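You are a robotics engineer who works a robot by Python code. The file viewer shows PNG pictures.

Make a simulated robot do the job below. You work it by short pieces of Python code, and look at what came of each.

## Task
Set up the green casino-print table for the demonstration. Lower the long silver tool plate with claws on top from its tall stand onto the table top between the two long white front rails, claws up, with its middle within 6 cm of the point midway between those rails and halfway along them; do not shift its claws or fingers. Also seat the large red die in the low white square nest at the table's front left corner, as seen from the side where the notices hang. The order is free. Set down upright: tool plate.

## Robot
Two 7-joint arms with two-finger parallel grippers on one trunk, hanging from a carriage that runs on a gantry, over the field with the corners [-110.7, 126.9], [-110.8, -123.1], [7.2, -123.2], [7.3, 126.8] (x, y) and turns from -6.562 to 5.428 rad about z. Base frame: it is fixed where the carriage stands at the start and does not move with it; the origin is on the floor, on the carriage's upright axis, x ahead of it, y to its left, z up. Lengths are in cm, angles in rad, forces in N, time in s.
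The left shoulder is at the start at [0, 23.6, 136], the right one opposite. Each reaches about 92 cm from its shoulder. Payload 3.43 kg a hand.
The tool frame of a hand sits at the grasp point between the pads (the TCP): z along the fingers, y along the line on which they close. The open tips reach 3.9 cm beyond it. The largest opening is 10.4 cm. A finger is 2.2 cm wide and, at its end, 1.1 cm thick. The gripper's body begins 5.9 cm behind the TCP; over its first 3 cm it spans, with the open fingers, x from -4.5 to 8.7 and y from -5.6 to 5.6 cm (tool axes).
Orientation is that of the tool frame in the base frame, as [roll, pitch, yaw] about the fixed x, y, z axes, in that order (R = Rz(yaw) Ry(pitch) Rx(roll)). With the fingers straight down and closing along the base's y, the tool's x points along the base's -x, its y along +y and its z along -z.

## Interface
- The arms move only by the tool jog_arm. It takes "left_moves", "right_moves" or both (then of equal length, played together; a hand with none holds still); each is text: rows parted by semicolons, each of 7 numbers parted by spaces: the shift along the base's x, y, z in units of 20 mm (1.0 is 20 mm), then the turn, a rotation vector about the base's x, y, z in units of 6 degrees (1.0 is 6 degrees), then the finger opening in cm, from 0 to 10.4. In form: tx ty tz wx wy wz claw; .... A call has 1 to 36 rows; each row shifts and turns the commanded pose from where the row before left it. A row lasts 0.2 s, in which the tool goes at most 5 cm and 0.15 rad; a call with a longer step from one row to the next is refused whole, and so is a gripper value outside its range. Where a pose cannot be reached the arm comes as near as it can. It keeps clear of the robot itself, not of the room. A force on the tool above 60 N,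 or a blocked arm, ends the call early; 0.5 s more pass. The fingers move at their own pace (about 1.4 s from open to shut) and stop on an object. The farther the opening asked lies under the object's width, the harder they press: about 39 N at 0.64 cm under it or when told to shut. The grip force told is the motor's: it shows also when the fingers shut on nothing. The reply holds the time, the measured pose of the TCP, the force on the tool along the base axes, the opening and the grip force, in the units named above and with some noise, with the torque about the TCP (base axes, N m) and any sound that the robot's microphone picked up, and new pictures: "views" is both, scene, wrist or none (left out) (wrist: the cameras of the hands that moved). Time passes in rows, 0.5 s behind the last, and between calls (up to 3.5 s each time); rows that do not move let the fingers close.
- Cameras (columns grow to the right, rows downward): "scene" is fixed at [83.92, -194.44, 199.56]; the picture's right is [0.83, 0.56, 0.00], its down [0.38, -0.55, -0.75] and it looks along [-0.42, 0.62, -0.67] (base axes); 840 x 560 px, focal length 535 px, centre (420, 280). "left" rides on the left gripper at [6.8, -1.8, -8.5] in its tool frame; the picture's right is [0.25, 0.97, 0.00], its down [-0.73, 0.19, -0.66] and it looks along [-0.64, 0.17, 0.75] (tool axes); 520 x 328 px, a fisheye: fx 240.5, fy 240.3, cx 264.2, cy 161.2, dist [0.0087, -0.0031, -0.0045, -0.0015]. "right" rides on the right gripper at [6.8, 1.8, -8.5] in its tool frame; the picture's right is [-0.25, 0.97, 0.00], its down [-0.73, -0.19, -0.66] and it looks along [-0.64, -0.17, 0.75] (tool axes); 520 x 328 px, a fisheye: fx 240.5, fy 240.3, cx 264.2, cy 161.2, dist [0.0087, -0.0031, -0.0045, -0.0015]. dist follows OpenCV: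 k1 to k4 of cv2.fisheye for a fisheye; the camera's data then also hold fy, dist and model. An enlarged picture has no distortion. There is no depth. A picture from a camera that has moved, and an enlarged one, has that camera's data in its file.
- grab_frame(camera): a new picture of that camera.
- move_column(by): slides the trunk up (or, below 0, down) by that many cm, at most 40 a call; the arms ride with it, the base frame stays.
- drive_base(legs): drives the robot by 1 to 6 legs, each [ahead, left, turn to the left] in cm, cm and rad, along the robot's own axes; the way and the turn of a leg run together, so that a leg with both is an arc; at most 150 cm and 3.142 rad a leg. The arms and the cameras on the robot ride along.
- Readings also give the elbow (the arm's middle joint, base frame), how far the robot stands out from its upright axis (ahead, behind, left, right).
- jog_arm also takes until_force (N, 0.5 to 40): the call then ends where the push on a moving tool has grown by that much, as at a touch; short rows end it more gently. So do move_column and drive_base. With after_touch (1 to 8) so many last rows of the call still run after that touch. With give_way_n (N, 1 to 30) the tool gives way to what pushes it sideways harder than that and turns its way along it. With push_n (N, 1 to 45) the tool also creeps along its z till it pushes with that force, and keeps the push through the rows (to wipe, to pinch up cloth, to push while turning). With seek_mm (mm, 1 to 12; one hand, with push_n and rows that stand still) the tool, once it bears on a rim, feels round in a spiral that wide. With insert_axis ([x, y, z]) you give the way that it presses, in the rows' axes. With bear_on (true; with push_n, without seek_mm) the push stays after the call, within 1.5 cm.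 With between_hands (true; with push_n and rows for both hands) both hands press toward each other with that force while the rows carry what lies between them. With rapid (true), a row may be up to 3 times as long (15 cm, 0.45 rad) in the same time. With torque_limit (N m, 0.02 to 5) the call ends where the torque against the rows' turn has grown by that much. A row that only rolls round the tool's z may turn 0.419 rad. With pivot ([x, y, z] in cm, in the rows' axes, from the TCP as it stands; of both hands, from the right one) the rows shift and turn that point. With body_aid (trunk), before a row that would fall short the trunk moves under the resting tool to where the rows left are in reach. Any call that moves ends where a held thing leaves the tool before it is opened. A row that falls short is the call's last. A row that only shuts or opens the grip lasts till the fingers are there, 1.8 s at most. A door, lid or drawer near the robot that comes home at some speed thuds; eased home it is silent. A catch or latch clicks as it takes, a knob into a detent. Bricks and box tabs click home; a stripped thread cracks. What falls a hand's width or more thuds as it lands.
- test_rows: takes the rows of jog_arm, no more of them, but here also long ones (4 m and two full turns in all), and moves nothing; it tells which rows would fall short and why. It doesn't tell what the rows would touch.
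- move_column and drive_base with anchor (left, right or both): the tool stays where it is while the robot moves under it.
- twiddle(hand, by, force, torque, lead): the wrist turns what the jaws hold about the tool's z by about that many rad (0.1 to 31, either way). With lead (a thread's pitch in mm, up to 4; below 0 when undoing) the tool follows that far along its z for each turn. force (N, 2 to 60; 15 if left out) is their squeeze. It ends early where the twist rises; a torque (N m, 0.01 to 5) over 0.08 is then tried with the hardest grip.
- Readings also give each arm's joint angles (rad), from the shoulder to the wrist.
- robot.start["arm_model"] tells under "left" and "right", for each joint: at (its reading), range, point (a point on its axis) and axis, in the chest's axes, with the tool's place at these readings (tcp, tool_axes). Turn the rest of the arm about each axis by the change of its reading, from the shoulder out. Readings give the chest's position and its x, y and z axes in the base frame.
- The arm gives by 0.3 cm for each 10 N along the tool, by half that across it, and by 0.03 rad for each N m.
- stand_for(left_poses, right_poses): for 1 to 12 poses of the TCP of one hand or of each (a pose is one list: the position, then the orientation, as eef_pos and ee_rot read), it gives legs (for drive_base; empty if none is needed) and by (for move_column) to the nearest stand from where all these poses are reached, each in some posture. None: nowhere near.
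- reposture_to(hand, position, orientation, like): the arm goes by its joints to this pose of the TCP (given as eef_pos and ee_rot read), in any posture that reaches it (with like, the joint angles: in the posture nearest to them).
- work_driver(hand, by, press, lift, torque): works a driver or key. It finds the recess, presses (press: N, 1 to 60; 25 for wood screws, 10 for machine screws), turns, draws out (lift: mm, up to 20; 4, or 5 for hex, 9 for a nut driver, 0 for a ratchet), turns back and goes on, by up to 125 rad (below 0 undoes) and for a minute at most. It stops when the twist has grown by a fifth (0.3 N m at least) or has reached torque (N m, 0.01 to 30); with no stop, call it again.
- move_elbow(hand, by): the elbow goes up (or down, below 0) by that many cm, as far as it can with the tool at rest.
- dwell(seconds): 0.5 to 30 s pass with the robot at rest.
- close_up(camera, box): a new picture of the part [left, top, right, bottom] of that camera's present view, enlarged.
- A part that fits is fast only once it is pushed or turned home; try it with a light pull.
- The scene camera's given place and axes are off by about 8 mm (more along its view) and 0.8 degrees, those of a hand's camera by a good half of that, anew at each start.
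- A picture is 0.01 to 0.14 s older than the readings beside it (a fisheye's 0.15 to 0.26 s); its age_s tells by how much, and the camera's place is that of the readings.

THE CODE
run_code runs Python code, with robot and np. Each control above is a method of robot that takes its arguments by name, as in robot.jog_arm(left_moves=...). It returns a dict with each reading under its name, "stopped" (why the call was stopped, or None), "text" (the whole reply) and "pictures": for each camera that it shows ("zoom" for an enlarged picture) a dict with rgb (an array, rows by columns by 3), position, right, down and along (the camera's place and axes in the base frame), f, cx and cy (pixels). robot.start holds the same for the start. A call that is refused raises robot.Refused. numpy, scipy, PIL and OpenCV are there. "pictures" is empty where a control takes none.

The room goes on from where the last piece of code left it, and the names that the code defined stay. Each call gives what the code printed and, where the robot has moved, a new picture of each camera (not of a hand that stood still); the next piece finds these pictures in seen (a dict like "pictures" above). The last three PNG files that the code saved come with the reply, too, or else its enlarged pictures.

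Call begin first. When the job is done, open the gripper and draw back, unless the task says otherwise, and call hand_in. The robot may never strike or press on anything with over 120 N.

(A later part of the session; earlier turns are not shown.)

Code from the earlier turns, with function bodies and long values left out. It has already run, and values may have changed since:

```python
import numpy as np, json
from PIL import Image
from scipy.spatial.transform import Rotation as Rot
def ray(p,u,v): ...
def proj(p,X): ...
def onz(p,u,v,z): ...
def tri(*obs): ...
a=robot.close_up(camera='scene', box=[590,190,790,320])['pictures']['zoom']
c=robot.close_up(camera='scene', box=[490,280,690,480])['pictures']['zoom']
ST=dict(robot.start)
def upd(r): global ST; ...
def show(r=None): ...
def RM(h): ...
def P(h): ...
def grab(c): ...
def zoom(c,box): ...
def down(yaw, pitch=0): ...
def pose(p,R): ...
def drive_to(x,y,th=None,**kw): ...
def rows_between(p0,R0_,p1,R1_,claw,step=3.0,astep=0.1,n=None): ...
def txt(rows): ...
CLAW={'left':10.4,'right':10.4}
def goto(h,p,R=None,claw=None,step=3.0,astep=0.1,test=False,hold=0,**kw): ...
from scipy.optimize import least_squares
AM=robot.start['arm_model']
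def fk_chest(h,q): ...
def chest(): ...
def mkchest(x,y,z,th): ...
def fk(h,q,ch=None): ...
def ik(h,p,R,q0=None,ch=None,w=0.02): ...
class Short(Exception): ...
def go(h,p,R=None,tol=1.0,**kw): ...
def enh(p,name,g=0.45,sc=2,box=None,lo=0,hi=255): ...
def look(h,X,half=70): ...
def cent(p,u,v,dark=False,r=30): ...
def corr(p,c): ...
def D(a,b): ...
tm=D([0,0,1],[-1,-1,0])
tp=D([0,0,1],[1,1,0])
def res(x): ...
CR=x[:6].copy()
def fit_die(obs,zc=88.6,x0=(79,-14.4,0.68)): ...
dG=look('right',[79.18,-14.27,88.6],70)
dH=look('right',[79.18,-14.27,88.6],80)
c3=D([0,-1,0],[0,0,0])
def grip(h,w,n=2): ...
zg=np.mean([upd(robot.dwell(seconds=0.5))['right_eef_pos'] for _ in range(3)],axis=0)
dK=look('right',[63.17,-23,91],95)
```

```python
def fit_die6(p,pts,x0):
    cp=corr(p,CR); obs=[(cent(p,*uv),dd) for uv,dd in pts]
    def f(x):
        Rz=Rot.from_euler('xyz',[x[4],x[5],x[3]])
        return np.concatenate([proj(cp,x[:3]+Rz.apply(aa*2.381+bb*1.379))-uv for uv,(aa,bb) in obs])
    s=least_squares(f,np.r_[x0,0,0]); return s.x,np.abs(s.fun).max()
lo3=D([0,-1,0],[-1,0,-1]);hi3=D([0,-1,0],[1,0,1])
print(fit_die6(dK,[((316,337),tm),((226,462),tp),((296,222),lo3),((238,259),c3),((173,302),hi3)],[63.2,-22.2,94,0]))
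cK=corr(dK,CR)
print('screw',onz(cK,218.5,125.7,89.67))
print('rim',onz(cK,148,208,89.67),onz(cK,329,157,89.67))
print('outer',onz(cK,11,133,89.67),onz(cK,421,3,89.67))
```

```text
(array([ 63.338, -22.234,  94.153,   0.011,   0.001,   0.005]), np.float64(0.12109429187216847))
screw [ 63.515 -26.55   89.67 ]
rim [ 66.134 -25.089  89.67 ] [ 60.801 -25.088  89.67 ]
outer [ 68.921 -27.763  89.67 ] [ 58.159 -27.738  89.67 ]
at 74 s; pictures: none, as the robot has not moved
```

```python
def rel(h,d,rv=(0,0,0),n=2,claw=None,hold=0,**kw):
    if claw is None: claw=CLAW[h]
    CLAW[h]=claw
    row=np.r_[np.array(d,float)/n/2,np.degrees(rv)/n/6,claw]
    r=upd(robot.jog_arm(**{h+'_moves':txt([row]*n+[np.r_[np.zeros(6),claw]]*hold)},**kw))
    print(h,P(h),np.round(ST[h+'_ee_rot'],3),'F',ST[h+'_contact_force'],'T',ST[h+'_torque'],'w',ST[h+'_gripper_width'],r['stopped']); return r
rel('right',[0.13,-0.15,-1.5],(0,0,-0.008),n=3)
dL=look('right',[63.4,-24.5,90],60)
```

```text
right [ 63.36 -22.27  95.78] [ 3.141 -0.001 -1.575] F [-0.7, 0.5, -0.6] T [-0.01, -0.01, 0.01] w 4.66 None
at 76 s; pictures: scene, right, 112_zoom.png
```

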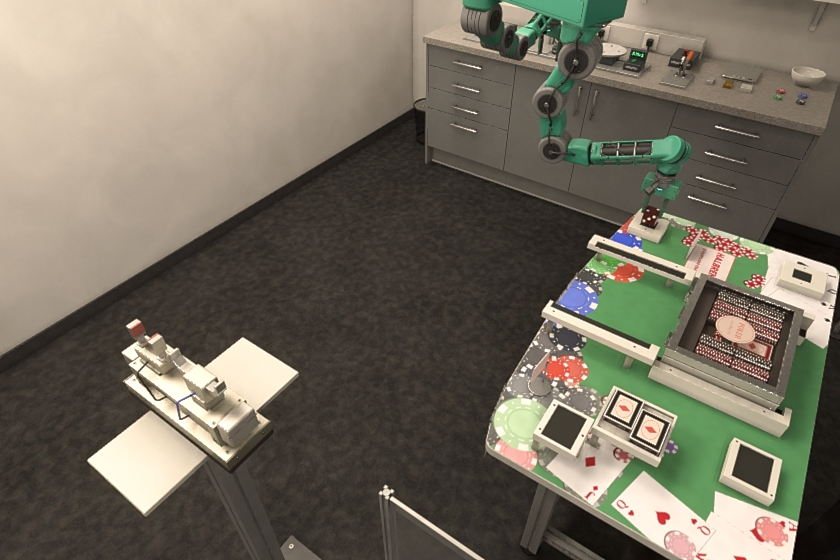

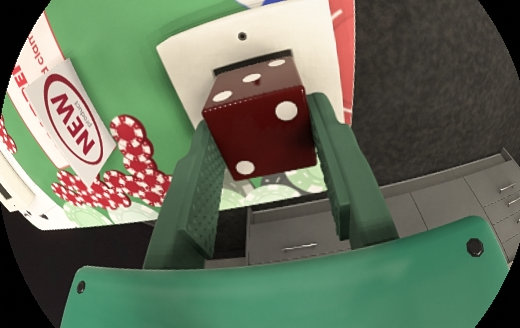

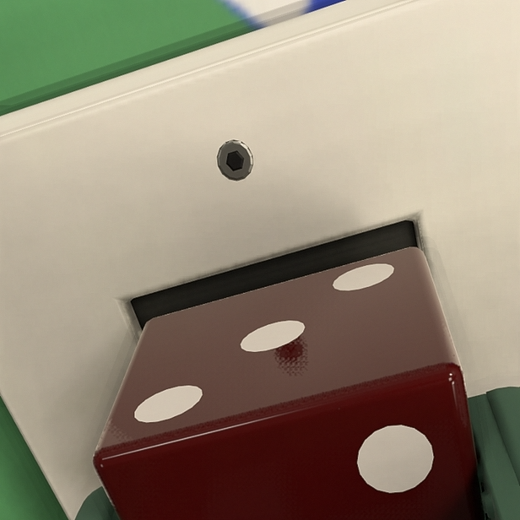

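```python
cL=corr(dL,CR)
zb=ST['right_eef_pos'][2]-(97.29-94.153)-2.381
print('zb',zb,'die bottom corners',onz(cL,146,320,zb),onz(cL,422,245,zb))
print('rim',onz(cL,116,298,89.67),onz(cL,422,210,89.67),'inner',onz(cL,130,299,89.57),onz(cL,414,220,89.57),'screw',onz(cL,235,160,89.67))
```

```text
zb 90.262 die bottom corners [ 65.523 -24.757  90.262] [ 60.841 -24.736  90.262]
rim [ 66.043 -25.059  89.67 ] [ 60.719 -25.077  89.67 ] inner [ 65.847 -24.953  89.57 ] [ 60.865 -24.935  89.57 ] screw [ 63.404 -26.527  89.67 ]
at 76 s; pictures: none, as the robot has not moved
```

```python
rel('right',[0.16,0,-0.2],n=2)
r=rel('right',[0,0,-1.2],n=12,until_force=4)
print(r['text'])
dM=look('right',[63.4,-24.5,90],60)
sb=zoom('scene',[620,195,680,245])
```

```text
right [ 63.38 -22.35  95.42] [ 3.141 -0.001 -1.575] F [0.7, -0.4, -0.9] T [0.03, -0.04, -0.01] w 4.66 None
right [ 63.32 -22.35  94.5 ] [-3.141  0.001 -1.575] F [0.4, 0.6, 0.2] T [0.07, -0.11, 0.01] w 4.66 None
time_s: 79.4
left_eef_pos: [-13.1, 52.18, 113.8]
left_ee_rot: [-3.14, 0.0, -1.917]
left_contact_force: [0.0, -0.3, -0.4]
left_torque: [0.01, -0.03, -0.01]
left_gripper_width: 10.4
left_grip_force: 0.0
left_joint angles: [0.312, 0.932, -0.059, 1.084, 2.11, 2.562, 1.798]
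left_elbow: [-14.42, 15.72, 124.56]
right_eef_pos: [63.32, -22.35, 94.5]
right_ee_rot: [-3.141, 0.001, -1.575]
right_contact_force: [0.4, 0.6, 0.2]
right_torque: [0.07, -0.11, 0.01]
right_gripper_width: 4.66
right_grip_force: 33.1
right_joint angles: [1.063, -0.412, 0.412, 1.81, 2.32, 2.276, 0.911]
right_elbow: [26.27, -28.57, 110.65]
right joints allow a turn about the tool's z of: [2.094, -4.014]
trunk travel left (down, up): [-42.9, 21.1]
robot x, y, heading: [6.61, -19.76, 1.225]
stands out: [66.6, 11.0, 49.8, 60.0]
chest position: [6.9, -19.9, 141.58]
chest axes: [[0.3402, 0.9404, 0.0001], [-0.9404, 0.3402, -0.0001], [-0.0001, -0.0001, 1.0]]
at 80 s; pictures: scene, right, 118_zoom.png, 119_zoom.png
```

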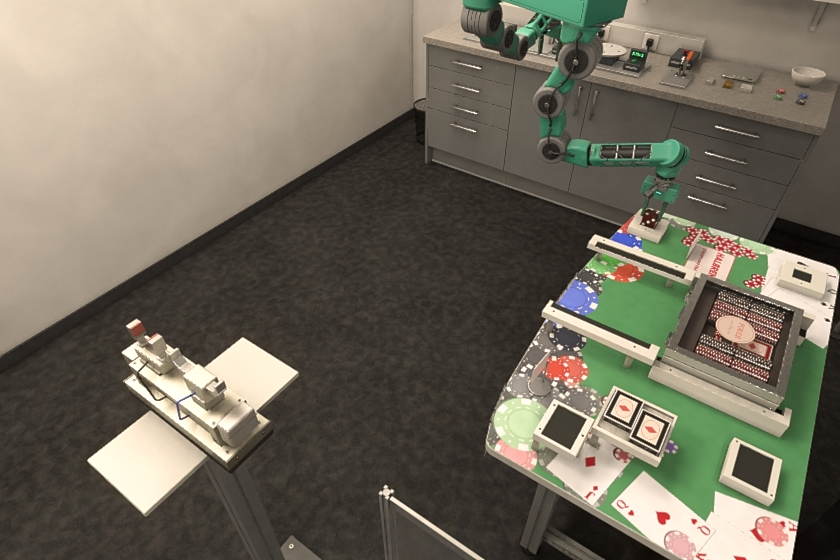

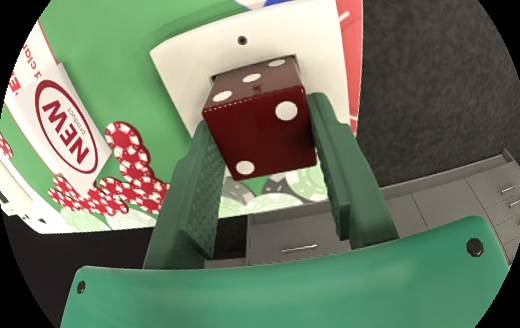

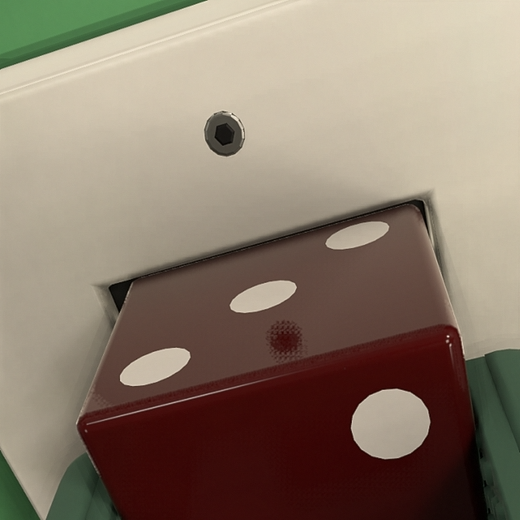

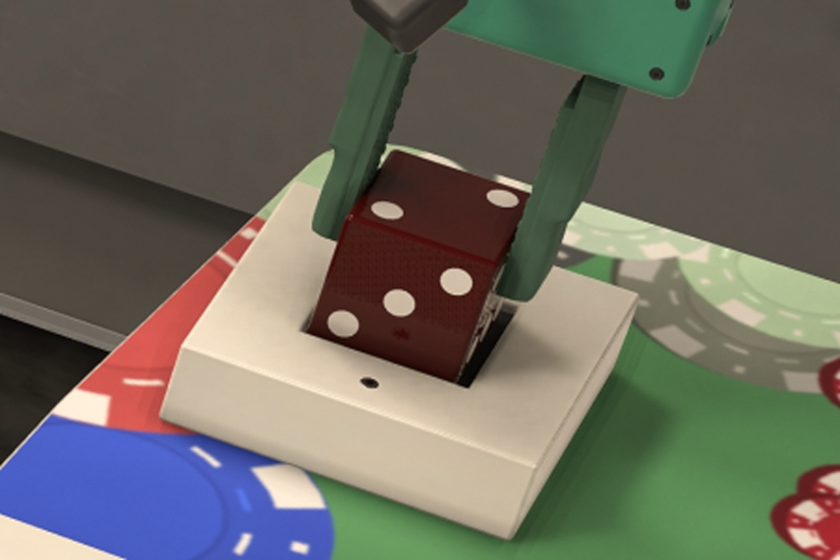

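```python
r=rel('right',[0,0,-0.4],n=8,until_force=4)
r=upd(robot.dwell(seconds=1)); print(ST['right_contact_force'],ST['right_torque'],P('right'))
dN=look('right',[63.4,-24.5,90],60)
```

```text
right [ 63.31 -22.36  94.5 ] [ 3.14  -0.001 -1.574] F [-0.1, -0.6, 0.1] T [0.06, -0.07, 0.01] w 4.66 stopped in row 3 (right hand): the force on the tool changed by as much as was asked; the commanded pose now lies on the row's line, as far along as the tool got
[-0.5, -0.5, 0.0] [0.03, 0.01, -0.01] [ 63.31 -22.36  94.5 ]
at 82 s; pictures: scene, 125_zoom.png
```

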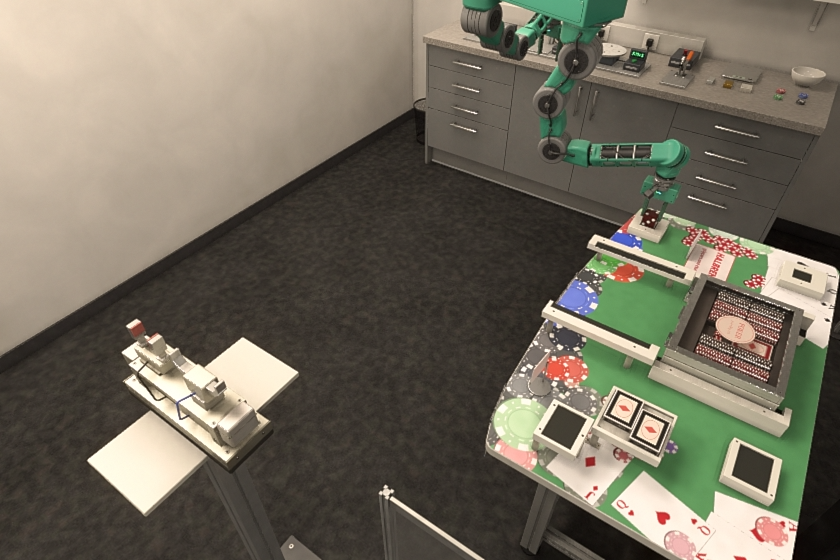

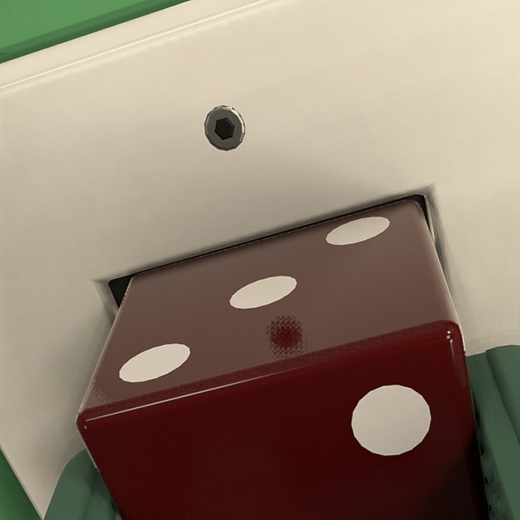

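```python
grip('right',5.4); grip('right',8.0)
rel('right',[0,0,7.5],n=6)
go('right',[61.5,-21,102],down(-0.0))
dO=look('right',[63.3,-22.3,91],65)
sc=zoom('scene',[620,195,680,245])
```

```text
right w 5.4 g 0.0 F [0.3, 0.5, -0.1] T [0.0, 0.01, 0.0] None
right w 7.99 g 0.2 F [-0.2, -0.1, 0.3] T [-0.01, 0.0, 0.01] None
right [ 63.45 -22.26 102.09] [ 3.141  0.002 -1.583] F [-0.6, 0.1, -0.1] T [0.0, -0.02, 0.01] w 7.99 None
right at [ 61.35 -21.11 101.75] err [-0.15 -0.11 -0.25] aerr [ 0.003 -0.001  0.002] F [0.4, 0.0, 0.6] w 7.99
at 90 s; pictures: scene, right, 133_zoom.png, 134_zoom.png
```

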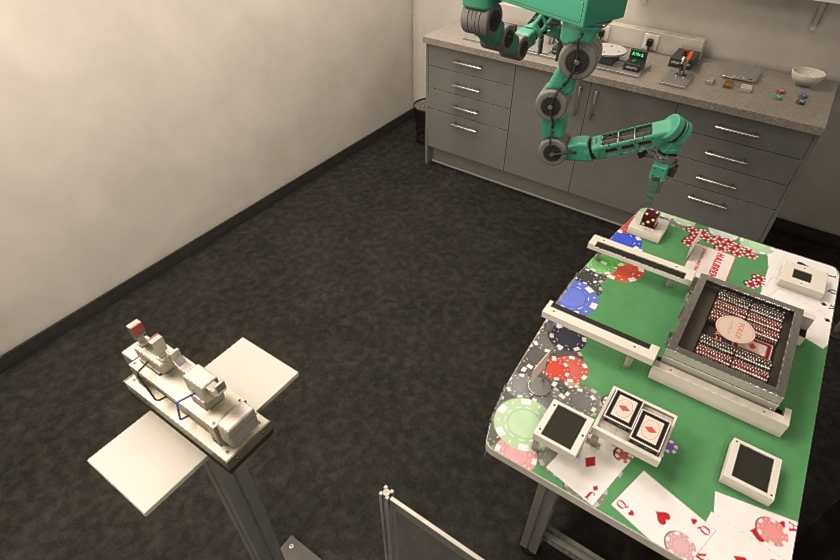

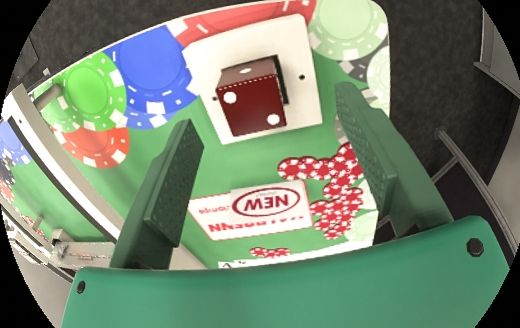

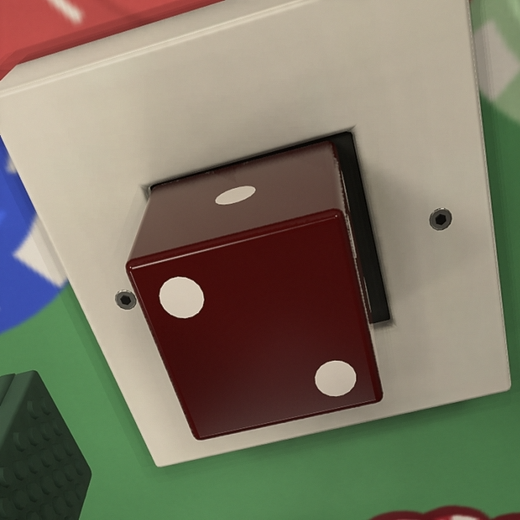

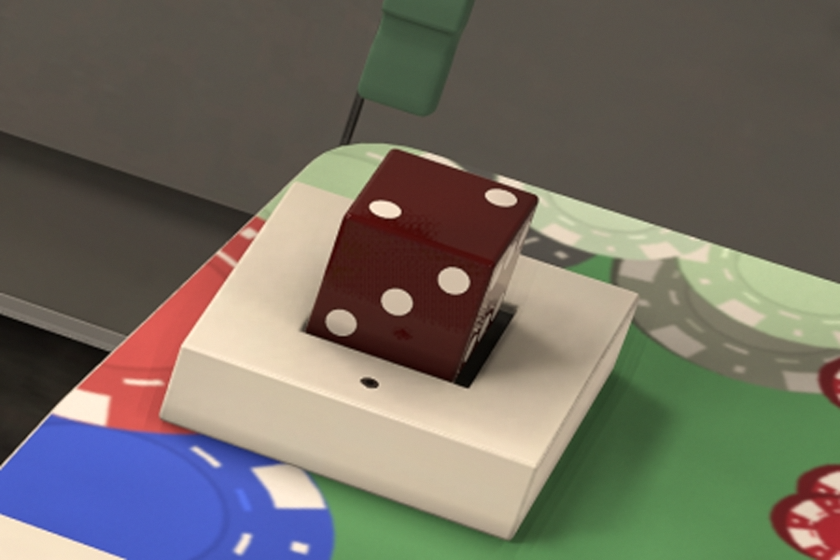

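```python
r=upd(robot.move_column(by=18)); 
def body(p,ch=None):
    c,Rc=ch or chest(); return c+Rc@np.array(p,float)
hd=ST['robot x, y, heading'][2]
go('right',[66,-10,122],down(0.5),claw=10.4)
go('right',body([48,-25,-32]),down(hd))
go('left',body([48,25,-32]),down(hd))
r=drive_to(0,-66,0.0); show()
T1L=grab('left');T1R=grab('right')
```

```text
right at [ 66.08 -10.12 122.23] err [ 0.08 -0.12  0.23] aerr [-0.005 -0.003  0.006] F [0.7, -0.7, 0.6] w 10.44
right at [ 47.06  17.03 127.82] err [ 0.24  0.37 -0.29] aerr [-0.006  0.003 -0.007] F [-0.4, 0.1, 0.0] w 10.44
left at [ -0.18  33.85 128.21] err [0.14 0.19 0.08] aerr [ 0.002 -0.001 -0.   ] F [0.4, 0.0, -0.1] w 10.4
left [ 47.83 -39.25 128.1 ] [-3.139  0.    -3.116] F [0.1, 0.3, -0.5] T [0.03, 0.03, -0.02] w 10.4 g 0.0 q [0.028, -0.059, 0.805, 1.288, 1.934, 2.768, 1.906] el [12.43, -41.03, 136.05]
right [ 49.42 -89.13 127.89] [ 3.14  -0.006 -3.125] F [-0.3, 0.0, -0.1] T [0.0, 0.02, 0.03] w 10.44 g 0.1 q [0.033, -0.093, 0.902, 1.194, 2.009, 2.684, 1.981] el [13.77, -88.93, 137.07]
base [0.74, -65.32, 0.022] trunk [-62.9, 1.1] chest [0.27, -65.2, 161.49] stopped None t 105.4
at 105 s; pictures: scene, right, left
```

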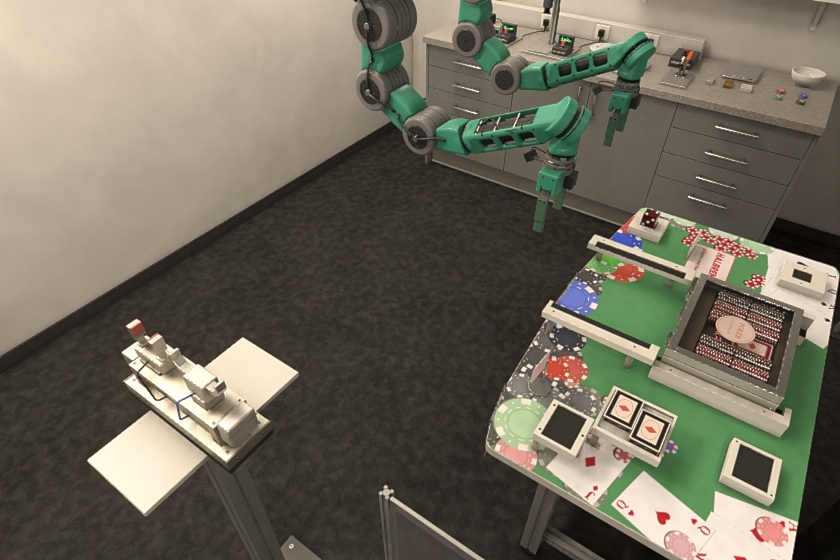

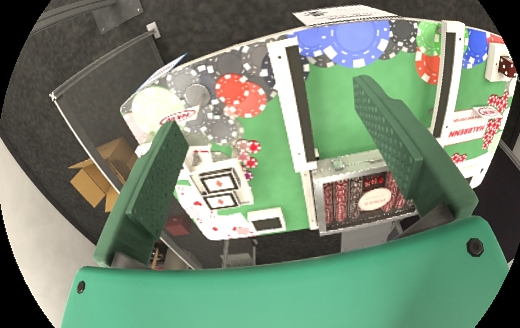

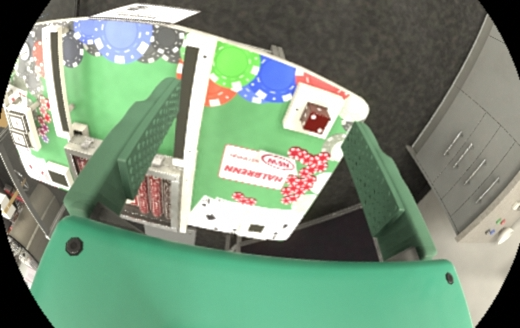

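```python
go('right',[52,-80,120],down(0.0))
robot.dwell(seconds=0.5); tA=grab('right'); tAz=zoom('right',[150,10,400,240])
r=drive_to(0,-42); 
robot.dwell(seconds=0.5); tB=grab('right'); tBz=zoom('right',[150,10,400,240])
show()
```

```text
right at [ 52.06 -80.02 119.8 ] err [ 0.06 -0.02 -0.2 ] aerr [-0.005 -0.002  0.005] F [-0.2, 0.2, 0.8] w 10.44
left [ 47.14 -15.69 128.04] [-3.14   0.001 -3.115] F [-0.7, 0.4, 0.2] T [0.0, 0.02, -0.03] w 10.4 g 0.0 q [0.028, -0.066, 0.834, 1.274, 1.913, 2.793, 1.883] el [11.65, -17.43, 135.81]
right [ 51.18 -56.66 119.74] [-3.137  0.002 -3.139] F [0.3, -0.8, 0.4] T [0.0, -0.01, -0.03] w 10.44 g 0.1 q [-0.145, 0.113, 0.532, 1.211, 2.257, 2.36, 2.428] el [14.24, -62.88, 134.27]
base [-0.42, -41.79, 0.025] trunk [-62.3, 1.7] chest [-0.62, -41.81, 160.93] stopped None t 109.9
at 110 s; pictures: scene, right, left, 147_zoom.png, 151_zoom.png
```

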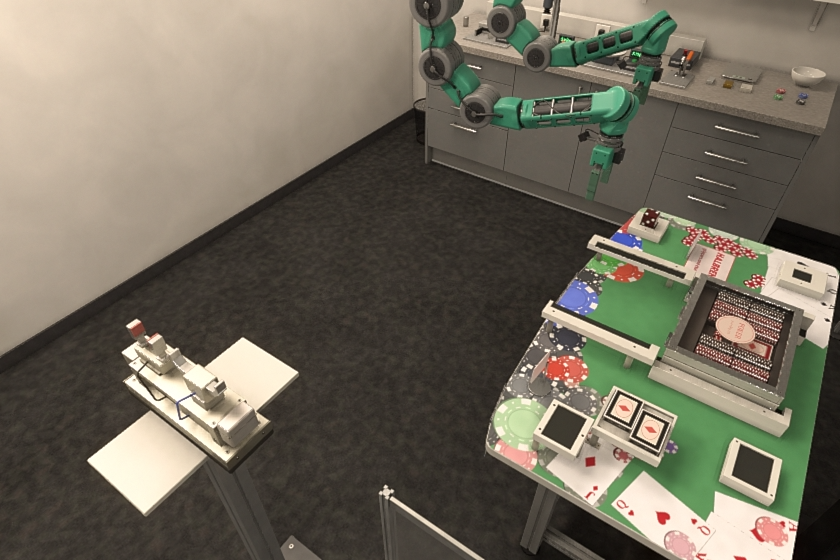

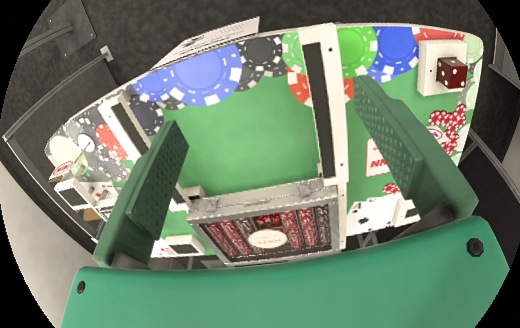

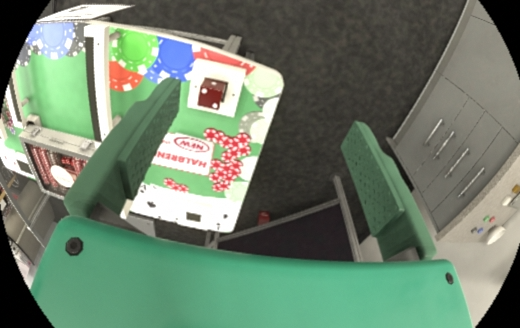

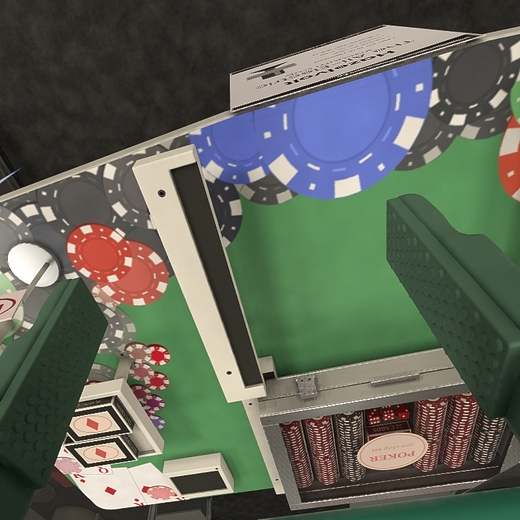

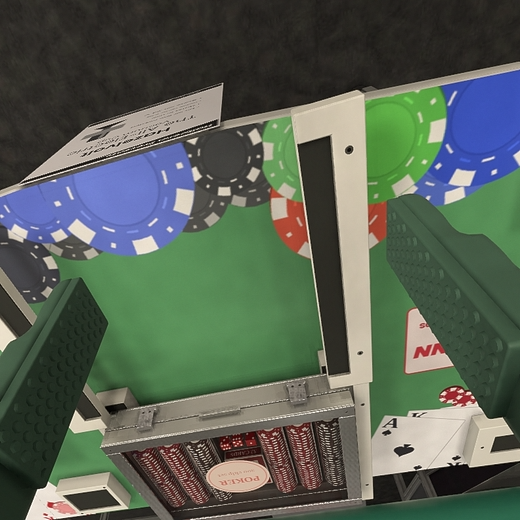

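```python
cA_=corr(tAz,CR);cB_=corr(tBz,CR)
print('R rail screws',tri((cA_,161.5,193.5),(c,318,87)),tri((cA_,229,373),(c,544,187)))
print('L rail screws',tri((cB_,349,150),(a,59,218)),tri((cB_,360.5,353),(a,363,328)))
print('latch',tri((cA_,308,386),(cB_,146,419)))
print('blue chip marks',tri((cA_,346,186),(cB_,146,243)),tri((cA_,409,131),(cB_,184,200)))
zr=94.4
print('R rail top corners',[onz(cA_,*uv,zr) for uv in [(134,165),(193,147),(265,392),(229,402)]])
print('L rail top corners',[onz(cB_,*uv,zr) for uv in [(292,114),(364,94),(372,381),(328,388)]])
print('case front bottom',[onz(cB_,*uv,86.2) for uv in [(140,402),(322,375)]],[onz(cA_,*uv,86.2) for uv in [(277,378),(440,348)]])
print('table front edge',[onz(cB_,*uv,86.2) for uv in [(0,197),(250,121),(500,72)]])
print('case top front',tri((cA_,262,413),(cB_,102,448)))
r=drive_to(2,-85,-1.571); show()
```

```text
R rail screws (array([ 55.29, -87.27,  94.56]), [0.05, 0.05]) (array([ 77.98, -87.31,  94.44]), [0.13, 0.13])
L rail screws (array([ 55.36, -47.61,  94.06]), [0.06, 0.06]) (array([ 78.31, -47.57,  94.1 ]), [0.18, 0.18])
latch (array([ 84.73, -77.96,  93.13]), [0.17, 0.17])
blue chip marks (array([ 62.3 , -69.94,  85.53]), [0.08, 0.08]) (array([ 58.32, -63.74,  86.11]), [0.12, 0.12])
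R rail top corners [array([ 52.526, -88.688,  94.4  ]), array([ 52.455, -83.515,  94.4  ]), array([ 82.782, -83.597,  94.4  ]), array([ 83.515, -88.676,  94.4  ])]
L rail top corners [array([ 51.519, -51.827,  94.4  ]), array([ 51.558, -46.427,  94.4  ]), array([ 83.543, -46.25 ,  94.4  ]), array([ 83.465, -51.817,  94.4  ])]
case front bottom [array([ 88.488, -81.794,  86.2  ]), array([ 89.617, -51.717,  86.2  ])] [array([ 89.133, -82.359,  86.2  ]), array([ 88.965, -58.089,  86.2  ])]
table front edge [array([ 53.161, -82.971,  86.2  ]), array([ 52.795, -55.088,  86.2  ]), array([ 54.573, -32.477,  86.2  ])]
case top front (array([ 85.48, -84.56,  96.14]), [0.44, 0.44])
left [  29.38 -131.52  128.18] [3.141 0.001 1.62 ] F [0.7, 0.0, 1.1] T [0.0, 0.02, -0.01] w 10.4 g 0.0 q [0.028, -0.066, 0.836, 1.272, 1.911, 2.793, 1.883] el [26.52, -96.14, 136.19]
right [ -11.52 -136.64  119.72] [-3.139  0.003  1.597] F [0.3, 1.0, -0.3] T [0.01, -0.03, -0.03] w 10.44 g 0.0 q [-0.145, 0.113, 0.532, 1.211, 2.258, 2.358, 2.428] el [-18.86, -100.08, 134.07]
base [2.36, -84.56, -1.517] trunk [-62.3, 1.7] chest [2.23, -84.68, 160.89] stopped None t 116.9
at 117 s; pictures: scene, right, left
```

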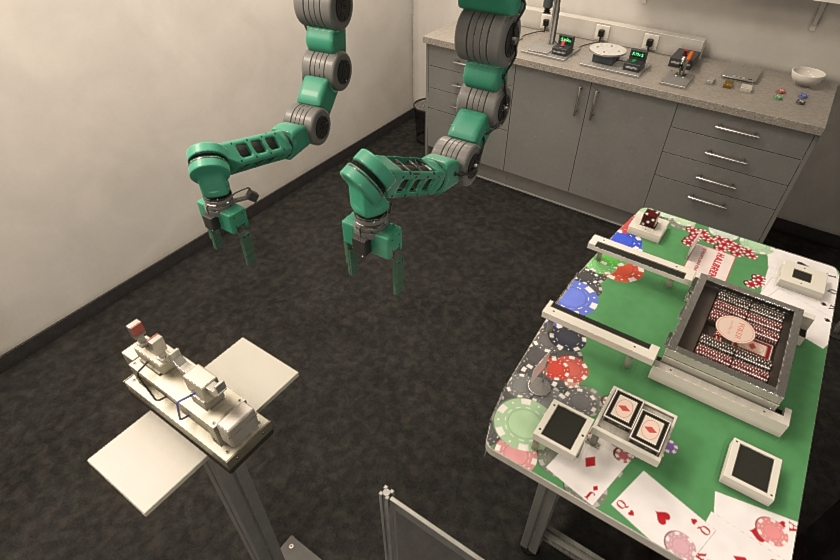

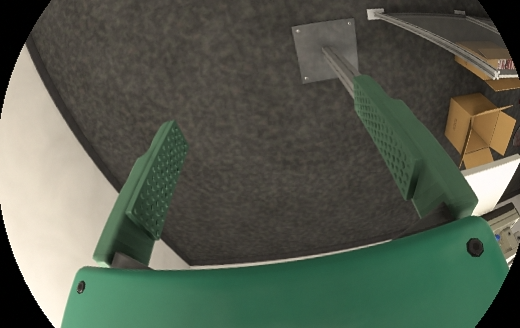

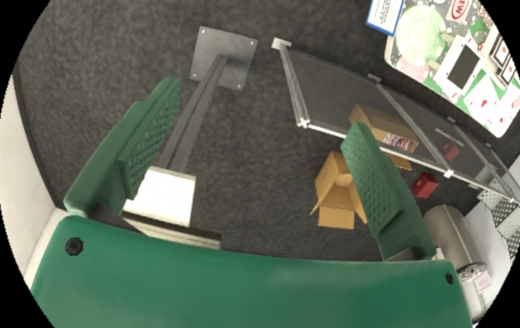

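```python
L3=seen['left']; R3=seen['right']; S3=seen['scene']
print(tri((L3,148,167),(S3,243,338)),tri((L3,195,177),(S3,298,375)))
print('post',tri((L3,303,123),(S3,386,492)))
l3=zoom('left',[110,150,240,260])
pz=zoom('scene',[110,310,290,480])
```

```text
(array([  14.36, -152.55,  114.33]), [3.86, 3.86]) (array([  24.66, -151.74,  111.92]), [0.23, 0.23])
post (array([  45.79, -151.87,   86.39]), [0.05, 0.05])
at 117 s; pictures: 155_zoom.png, 156_zoom.png
```

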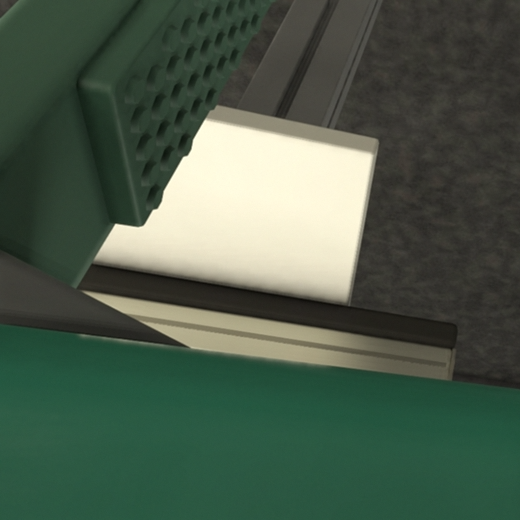

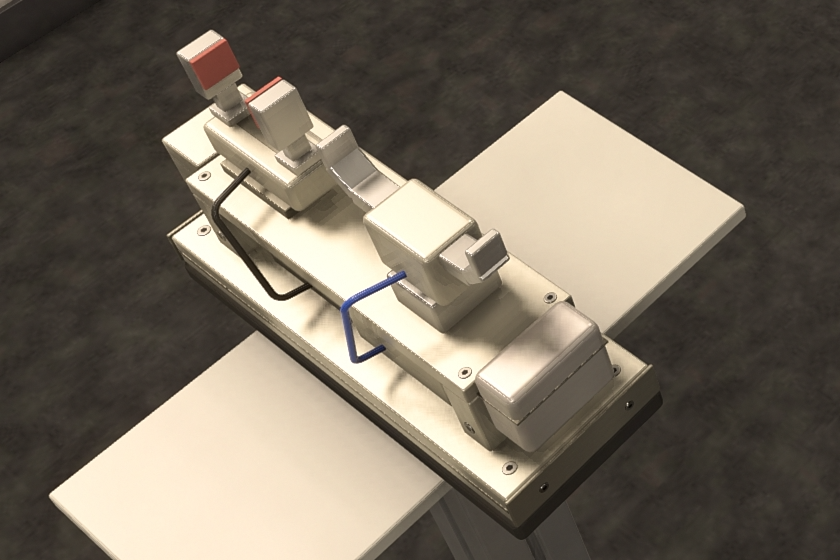

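```python
H=-np.pi/2
for h,t in [('right',[8,-143,138]),('left',[32,-140,138])]:
    print(ik(h,np.array(t),down(H)))
go('right',[-4,-142,138],down(H))
go('left',[32,-140,138],down(H))
go('right',[8,-143,138],down(H))
robot.dwell(seconds=0.5)
pA=grab('right'); pAz=zoom('right',[180,110,440,270]); show()
```

```text
(array([-0.425,  0.798,  0.465,  0.708,  2.085,  2.591,  2.559]), np.float64(0.0), np.float64(0.27))
(array([0.061, 0.278, 1.195, 0.519, 2.042, 2.643, 1.932]), np.float64(0.0), np.float64(0.22))
right at [  -3.85 -142.16  137.89] err [ 0.15 -0.16 -0.11] aerr [ 0.001 -0.004 -0.001] F [0.0, -0.6, 0.1] w 10.44
left at [  31.98 -140.01  138.15] err [-0.02 -0.01  0.15] aerr [-0.    -0.002 -0.004] F [0.1, 0.2, -0.1] w 10.4
right at [   7.8  -142.97  138.13] err [-0.2   0.03  0.13] aerr [ 0.     0.011 -0.003] F [-0.7, 0.7, -0.2] w 10.44
left [  31.93 -140.    138.1 ] [3.14  0.002 1.567] F [0.7, 0.2, -0.2] T [0.01, 0.0, 0.0] w 10.4 g 0.1 q [0.059, 0.339, 0.88, 0.846, 1.827, 2.878, 1.717] el [28.0, -104.94, 144.94]
right [   7.8  -142.97  138.13] [-3.131  0.     1.568] F [-0.7, 0.7, -0.2] T [-0.03, 0.02, 0.03] w 10.44 g 0.1 q [-0.428, 0.775, 0.487, 0.684, 2.112, 2.546, 2.595] el [-8.62, -110.41, 149.48]
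base [2.36, -84.56, -1.517] trunk [-63.5, 0.5] chest [2.01, -84.53, 162.14] stopped None t 122.1
at 123 s; pictures: scene, right, left, 162_zoom.png
```

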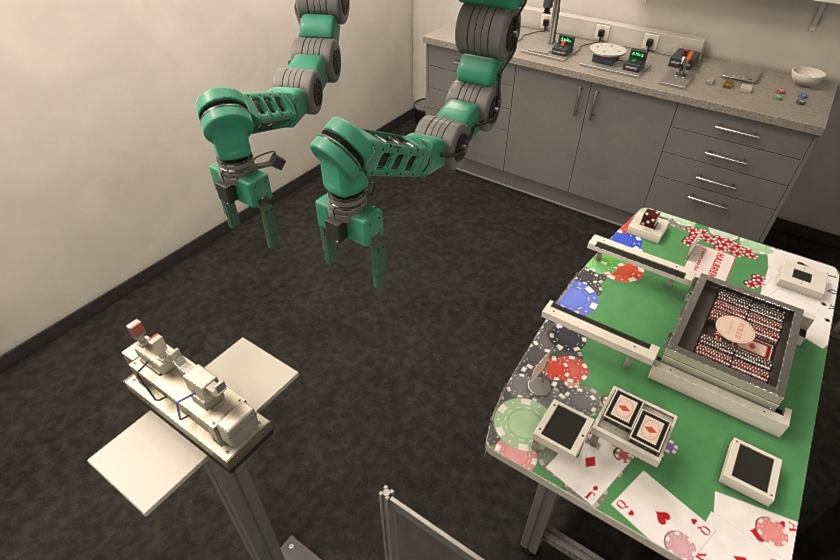

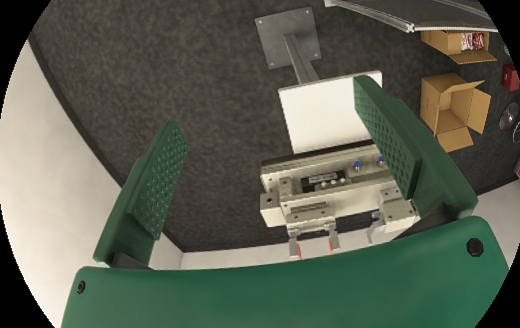

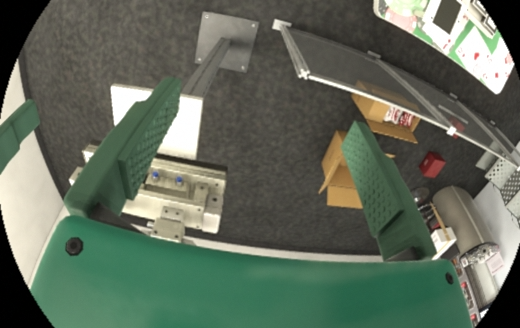

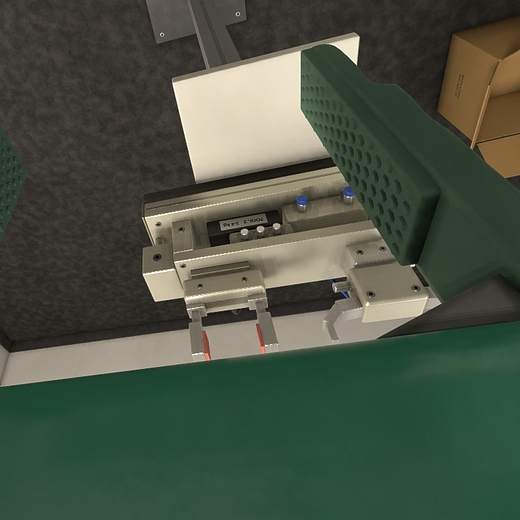

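```python
z1=zoom('right',[295,160,350,200])
Image.fromarray(z1['rgb']).rotate(180).resize((1040,int(1040*z1['rgb'].shape[0]/520)),Image.BICUBIC).save('lab.png')
z2=zoom('right',[250,140,370,260]); Image.fromarray(z2['rgb']).resize((1040,1040),Image.BICUBIC).save('z2.png')
z3=zoom('left',[120,140,240,250]); Image.fromarray(z3['rgb']).resize((1040,1040),Image.BICUBIC).save('z3.png')
print(z2['rgb'].shape,z3['rgb'].shape)
```

```text
(520, 520, 3) (520, 520, 3)
at 123 s; pictures: lab.png, z2.png, z3.png
```

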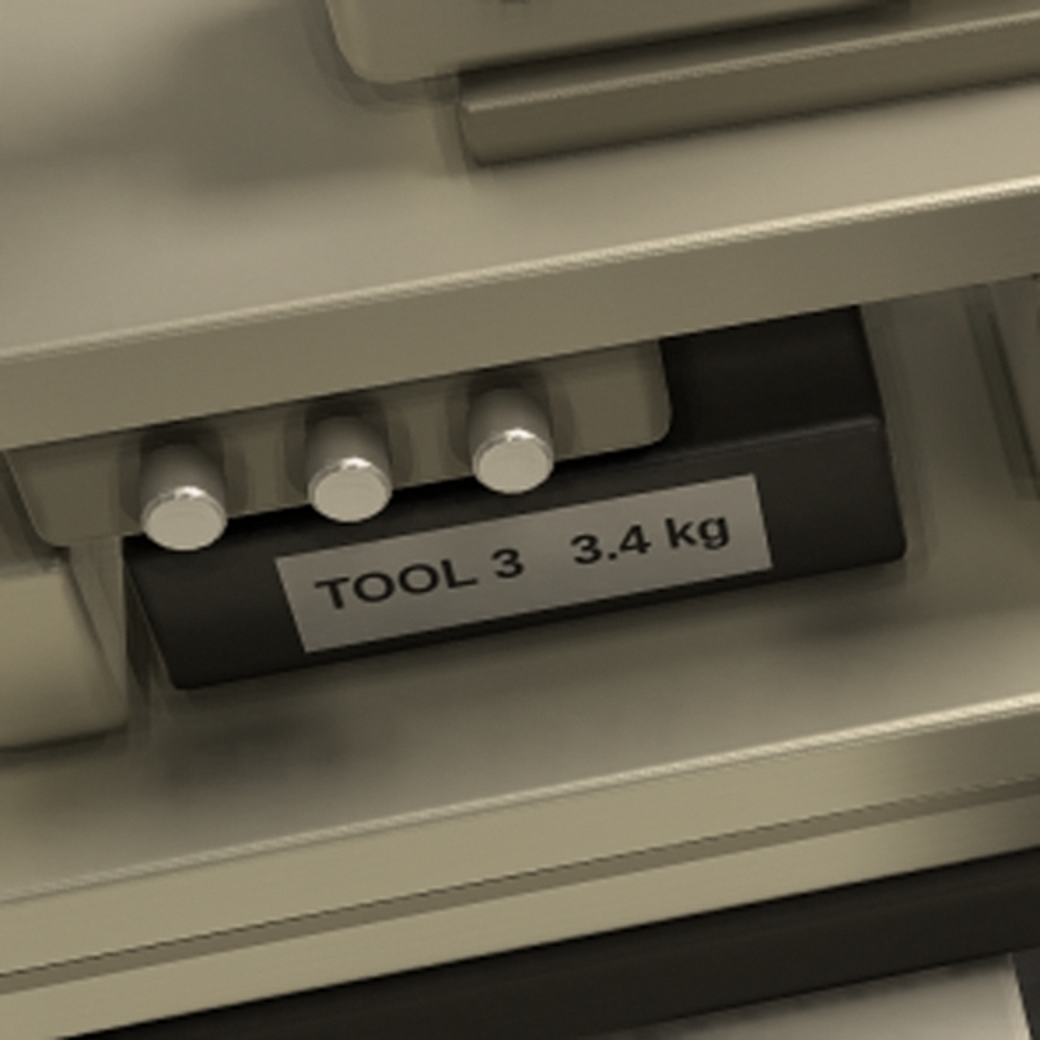

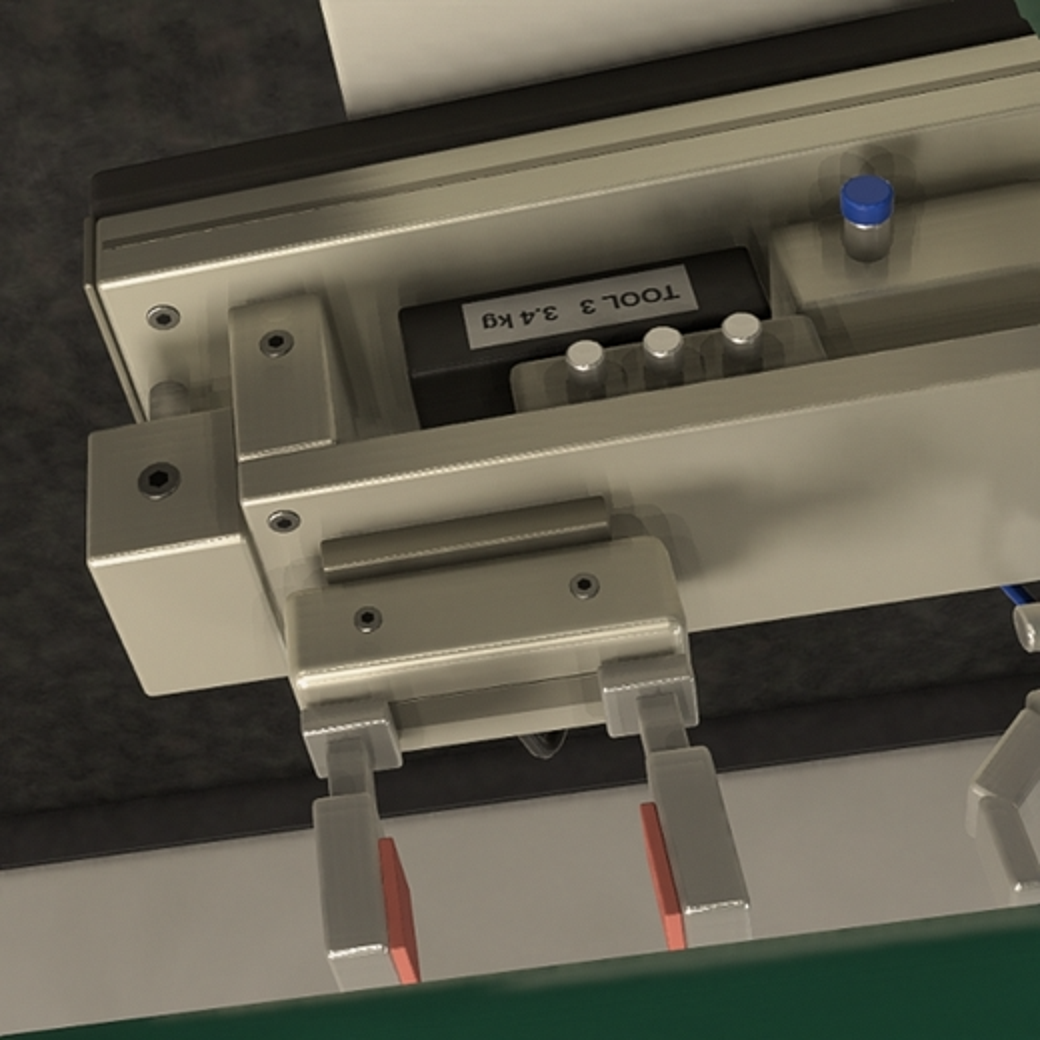

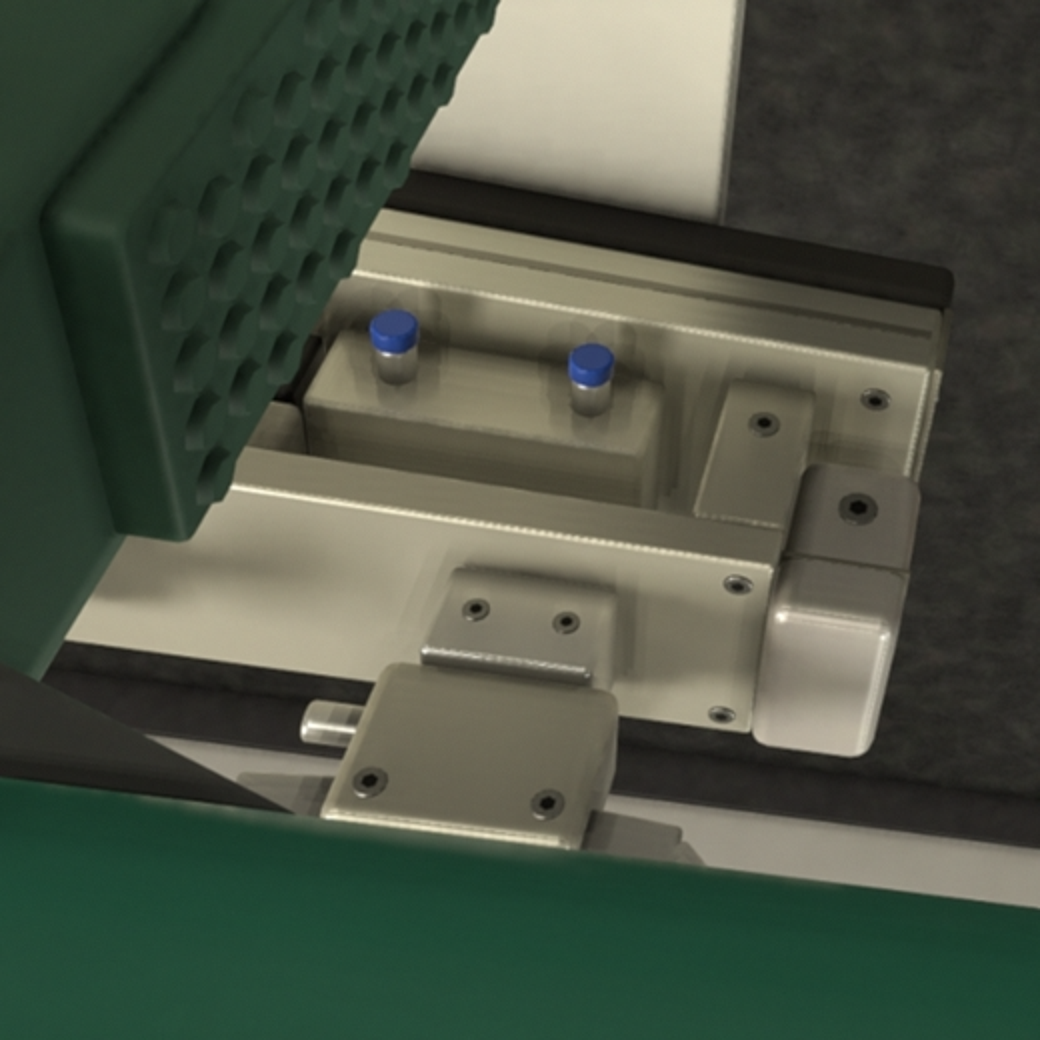

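```python
cz2=corr(z2,CR); cpA=corr(pAz,CR)
print('top screw ++',tri((z3,369,292),(pz,550,297)))
print('top screw +-',tri((z3,360.5,357.5),(pz,465,372)))
print('blue cap',tri((cz2,433,96),(z3,196.5,161.5)))
print('blue cap2',tri((cpA,348,190),(z3,295.5,178)))
print('claw screws',tri((cpA,371,295),(z3,184.5,390)),tri((cpA,415,289),(z3,274,401.5)))
print('stand corner -+',tri((cpA,172,83),(pz,560,92)))
print('stand corner ++',tri((cpA,359,39),(pz,746,209)))
print('finger top',tri((cz2,165,476),(pz,213,29)))
print('base corner ++ top',tri((z3,464,184),(pz,651,367)))
print('block top ++',tri((z3,445,316),(pz,598,329)))
print('block top +-',tri((z3,434,378),(pz,509,404)))
print('block -- top',tri((cz2,73,348),(pz,163,139)))
```

```text
top screw ++ (array([  27.42, -166.66,  122.72]), [0.16, 0.16])
top screw +- (array([  27.4 , -172.18,  122.74]), [0.15, 0.15])
blue cap (array([  18.3 , -165.26,  117.66]), [0.05, 0.05])
blue cap2 (array([  22.87, -165.39,  117.51]), [0.05, 0.05])
claw screws (array([  21.13, -168.25,  127.69]), [0.03, 0.03]) (array([  24.72, -168.38,  127.62]), [0.03, 0.03])
stand corner -+ (array([   7.82, -151.7 ,  112.8 ]), [0.12, 0.12])
stand corner ++ (array([  24.63, -151.85,  112.64]), [0.19, 0.19])
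finger top (array([   5.1 , -168.13,  131.11]), [0.04, 0.04])
base corner ++ top (array([  30.94, -164.56,  116.82]), [0.0, 0.0])
block top ++ (array([  31.15, -166.8 ,  123.21]), [0.02, 0.02])
block top +- (array([  31.13, -172.3 ,  123.29]), [0.22, 0.22])
block -- top (array([   0.94, -171.79,  122.88]), [0.01, 0.01])
at 123 s; pictures: none, as the robot has not moved
```

```python
def ikbest(h,p,R,ch,n=12):
    rg=np.array(AM[h]['range']); out=[]
    rs=np.random.RandomState(0)
    for i in range(n):
        q0=ST[h+'_joint angles'] if i==0 else rs.uniform(rg[:,0]*0.8,rg[:,1]*0.8)
        q,e,m=ik(h,np.array(p,float),R,q0,ch)
        if e<0.1 and not any(np.abs(q-o[0]).max()<0.3 for o in out): out.append((q,m,i))
    return out
tl=np.radians(23)
for cz in (152,157,161):
  for by in (-109,):
    ch=mkchest(7,by,cz,H)
    for nm,h,p,R in [('Rg','right',[1,-169.4,122.6],down(0,tl)),('Rpre','right',[-4,-169.4,134],down(0,tl)),('Lg','left',[31.2,-169.4,122.6],down(-np.pi,tl)),('Lpre','left',[36.2,-169.4,134],down(-np.pi,tl))]:
        print(cz,nm,[(o[0].round(2).tolist(),o[1],o[2]) for o in ikbest(h,p,R,ch,6)])
```

```text
152 Rg [([-0.15, 0.65, 0.25, 1.05, 2.67, 2.37, 0.97], np.float64(0.19), 0), ([-0.15, 0.52, 0.59, 0.78, 2.73, 2.27, 1.01], np.float64(0.13), 4), ([-0.15, 0.47, 0.75, 0.63, 1.19, -2.21, -0.54], np.float64(0.59), 5)]
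152 Rpre [([-0.07, 0.57, 0.88, 0.59, 2.52, 2.59, 0.77], np.float64(0.27), 0), ([-0.07, 0.55, 0.99, 0.46, 1.43, -2.52, -0.34], np.float64(0.35), 5)]
152 Lg [([0.15, 0.52, 0.58, 0.79, 2.59, 2.49, 0.59], np.float64(0.27), 0), ([0.15, 0.5, 0.65, 0.72, 1.37, -2.46, -0.63], np.float64(0.4), 5)]
152 Lpre [([0.23, 0.64, 0.92, 0.41, 2.4, 2.74, 0.34], np.float64(0.12), 0), ([0.23, 0.64, 0.97, 0.34, 1.57, -2.68, -0.49], np.float64(0.18), 5)]
157 Rg [([-0.15, 0.64, 0.16, 1.05, 2.76, 2.21, 1.04], np.float64(0.1), 0), ([-0.15, 0.49, 0.55, 0.74, 1.13, -2.12, -0.62], np.float64(0.71), 5)]
157 Rpre [([-0.07, 0.52, 0.75, 0.72, 2.59, 2.5, 0.82], np.float64(0.28), 0), ([-0.07, 0.48, 0.93, 0.53, 1.33, -2.4, -0.45], np.float64(0.46), 5)]
157 Lg [([0.15, 0.59, 0.27, 0.98, 2.65, 2.4, 0.64], np.float64(0.21), 0), ([0.15, 0.5, 0.51, 0.78, 1.27, -2.33, -0.76], np.float64(0.54), 5)]
157 Lpre [([0.23, 0.58, 0.81, 0.54, 2.48, 2.63, 0.42], np.float64(0.24), 0), ([0.23, 0.56, 0.91, 0.43, 1.45, -2.56, -0.62], np.float64(0.31), 5)]
161 Rg [([-0.15, 0.63, 0.14, 1.0, 2.83, 2.08, 1.08], np.float64(0.03), 0), ([-0.15, 0.51, 0.46, 0.75, 1.07, -2.01, -0.71], np.float64(0.71), 5)]
161 Rpre [([-0.07, 0.53, 0.56, 0.87, 2.62, 2.44, 0.85], np.float64(0.24), 0), ([-0.07, 0.49, 0.69, 0.75, 1.32, -2.39, -0.46], np.float64(0.47), 5)]
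161 Lg [([0.15, 0.61, 0.17, 0.97, 2.73, 2.26, 0.69], np.float64(0.13), 0), ([0.15, 0.49, 0.52, 0.69, 1.16, -2.17, -0.89], np.float64(0.66), 5)]
161 Lpre [([0.23, 0.55, 0.69, 0.64, 2.54, 2.54, 0.47], np.float64(0.32), 0), ([0.23, 0.53, 0.83, 0.48, 1.37, -2.46, -0.72], np.float64(0.4), 5)]
at 123 s; pictures: none, as the robot has not moved
```

```python
hd=ST['robot x, y, heading'][2]
r=upd(robot.move_column(by=-3))
go('right',body([54,-17,-23]),down(hd+np.pi/2,np.radians(15)))
go('left',body([54,34,-23]),down(hd-np.pi/2,np.radians(15)))
show()
```

```text
right at [ -12.24 -139.6   136.9 ] err [-0.06 -0.21  0.06] aerr [ 0.004 -0.001  0.003] F [0.2, 0.1, 1.1] w 10.44
left at [  38.59 -137.14  136.56] err [-0.13 -0.09 -0.22] aerr [-0.    -0.001 -0.002] F [-0.6, -0.7, -0.6] w 10.4
left [  38.59 -137.14  136.56] [-3.142  0.261  0.052] F [-0.6, -0.7, -0.6] T [0.0, 0.05, 0.02] w 10.4 g 0.0 q [0.284, 0.218, 1.201, 0.529, 2.288, 2.681, 0.269] el [32.49, -102.34, 146.78]
right [ -12.23 -139.59  136.87] [ 3.137  0.26  -3.088] F [-0.3, 0.1, 1.1] T [0.04, 0.0, -0.03] w 10.44 g 0.2 q [-0.019, 0.131, 1.164, 0.723, 2.306, 2.67, 0.583] el [-20.12, -104.41, 144.44]
base [2.36, -84.56, -1.517] trunk [-61.1, 2.9] chest [2.23, -84.61, 161.4] stopped None t 131.4
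at 131 s; pictures: scene, right, left
```

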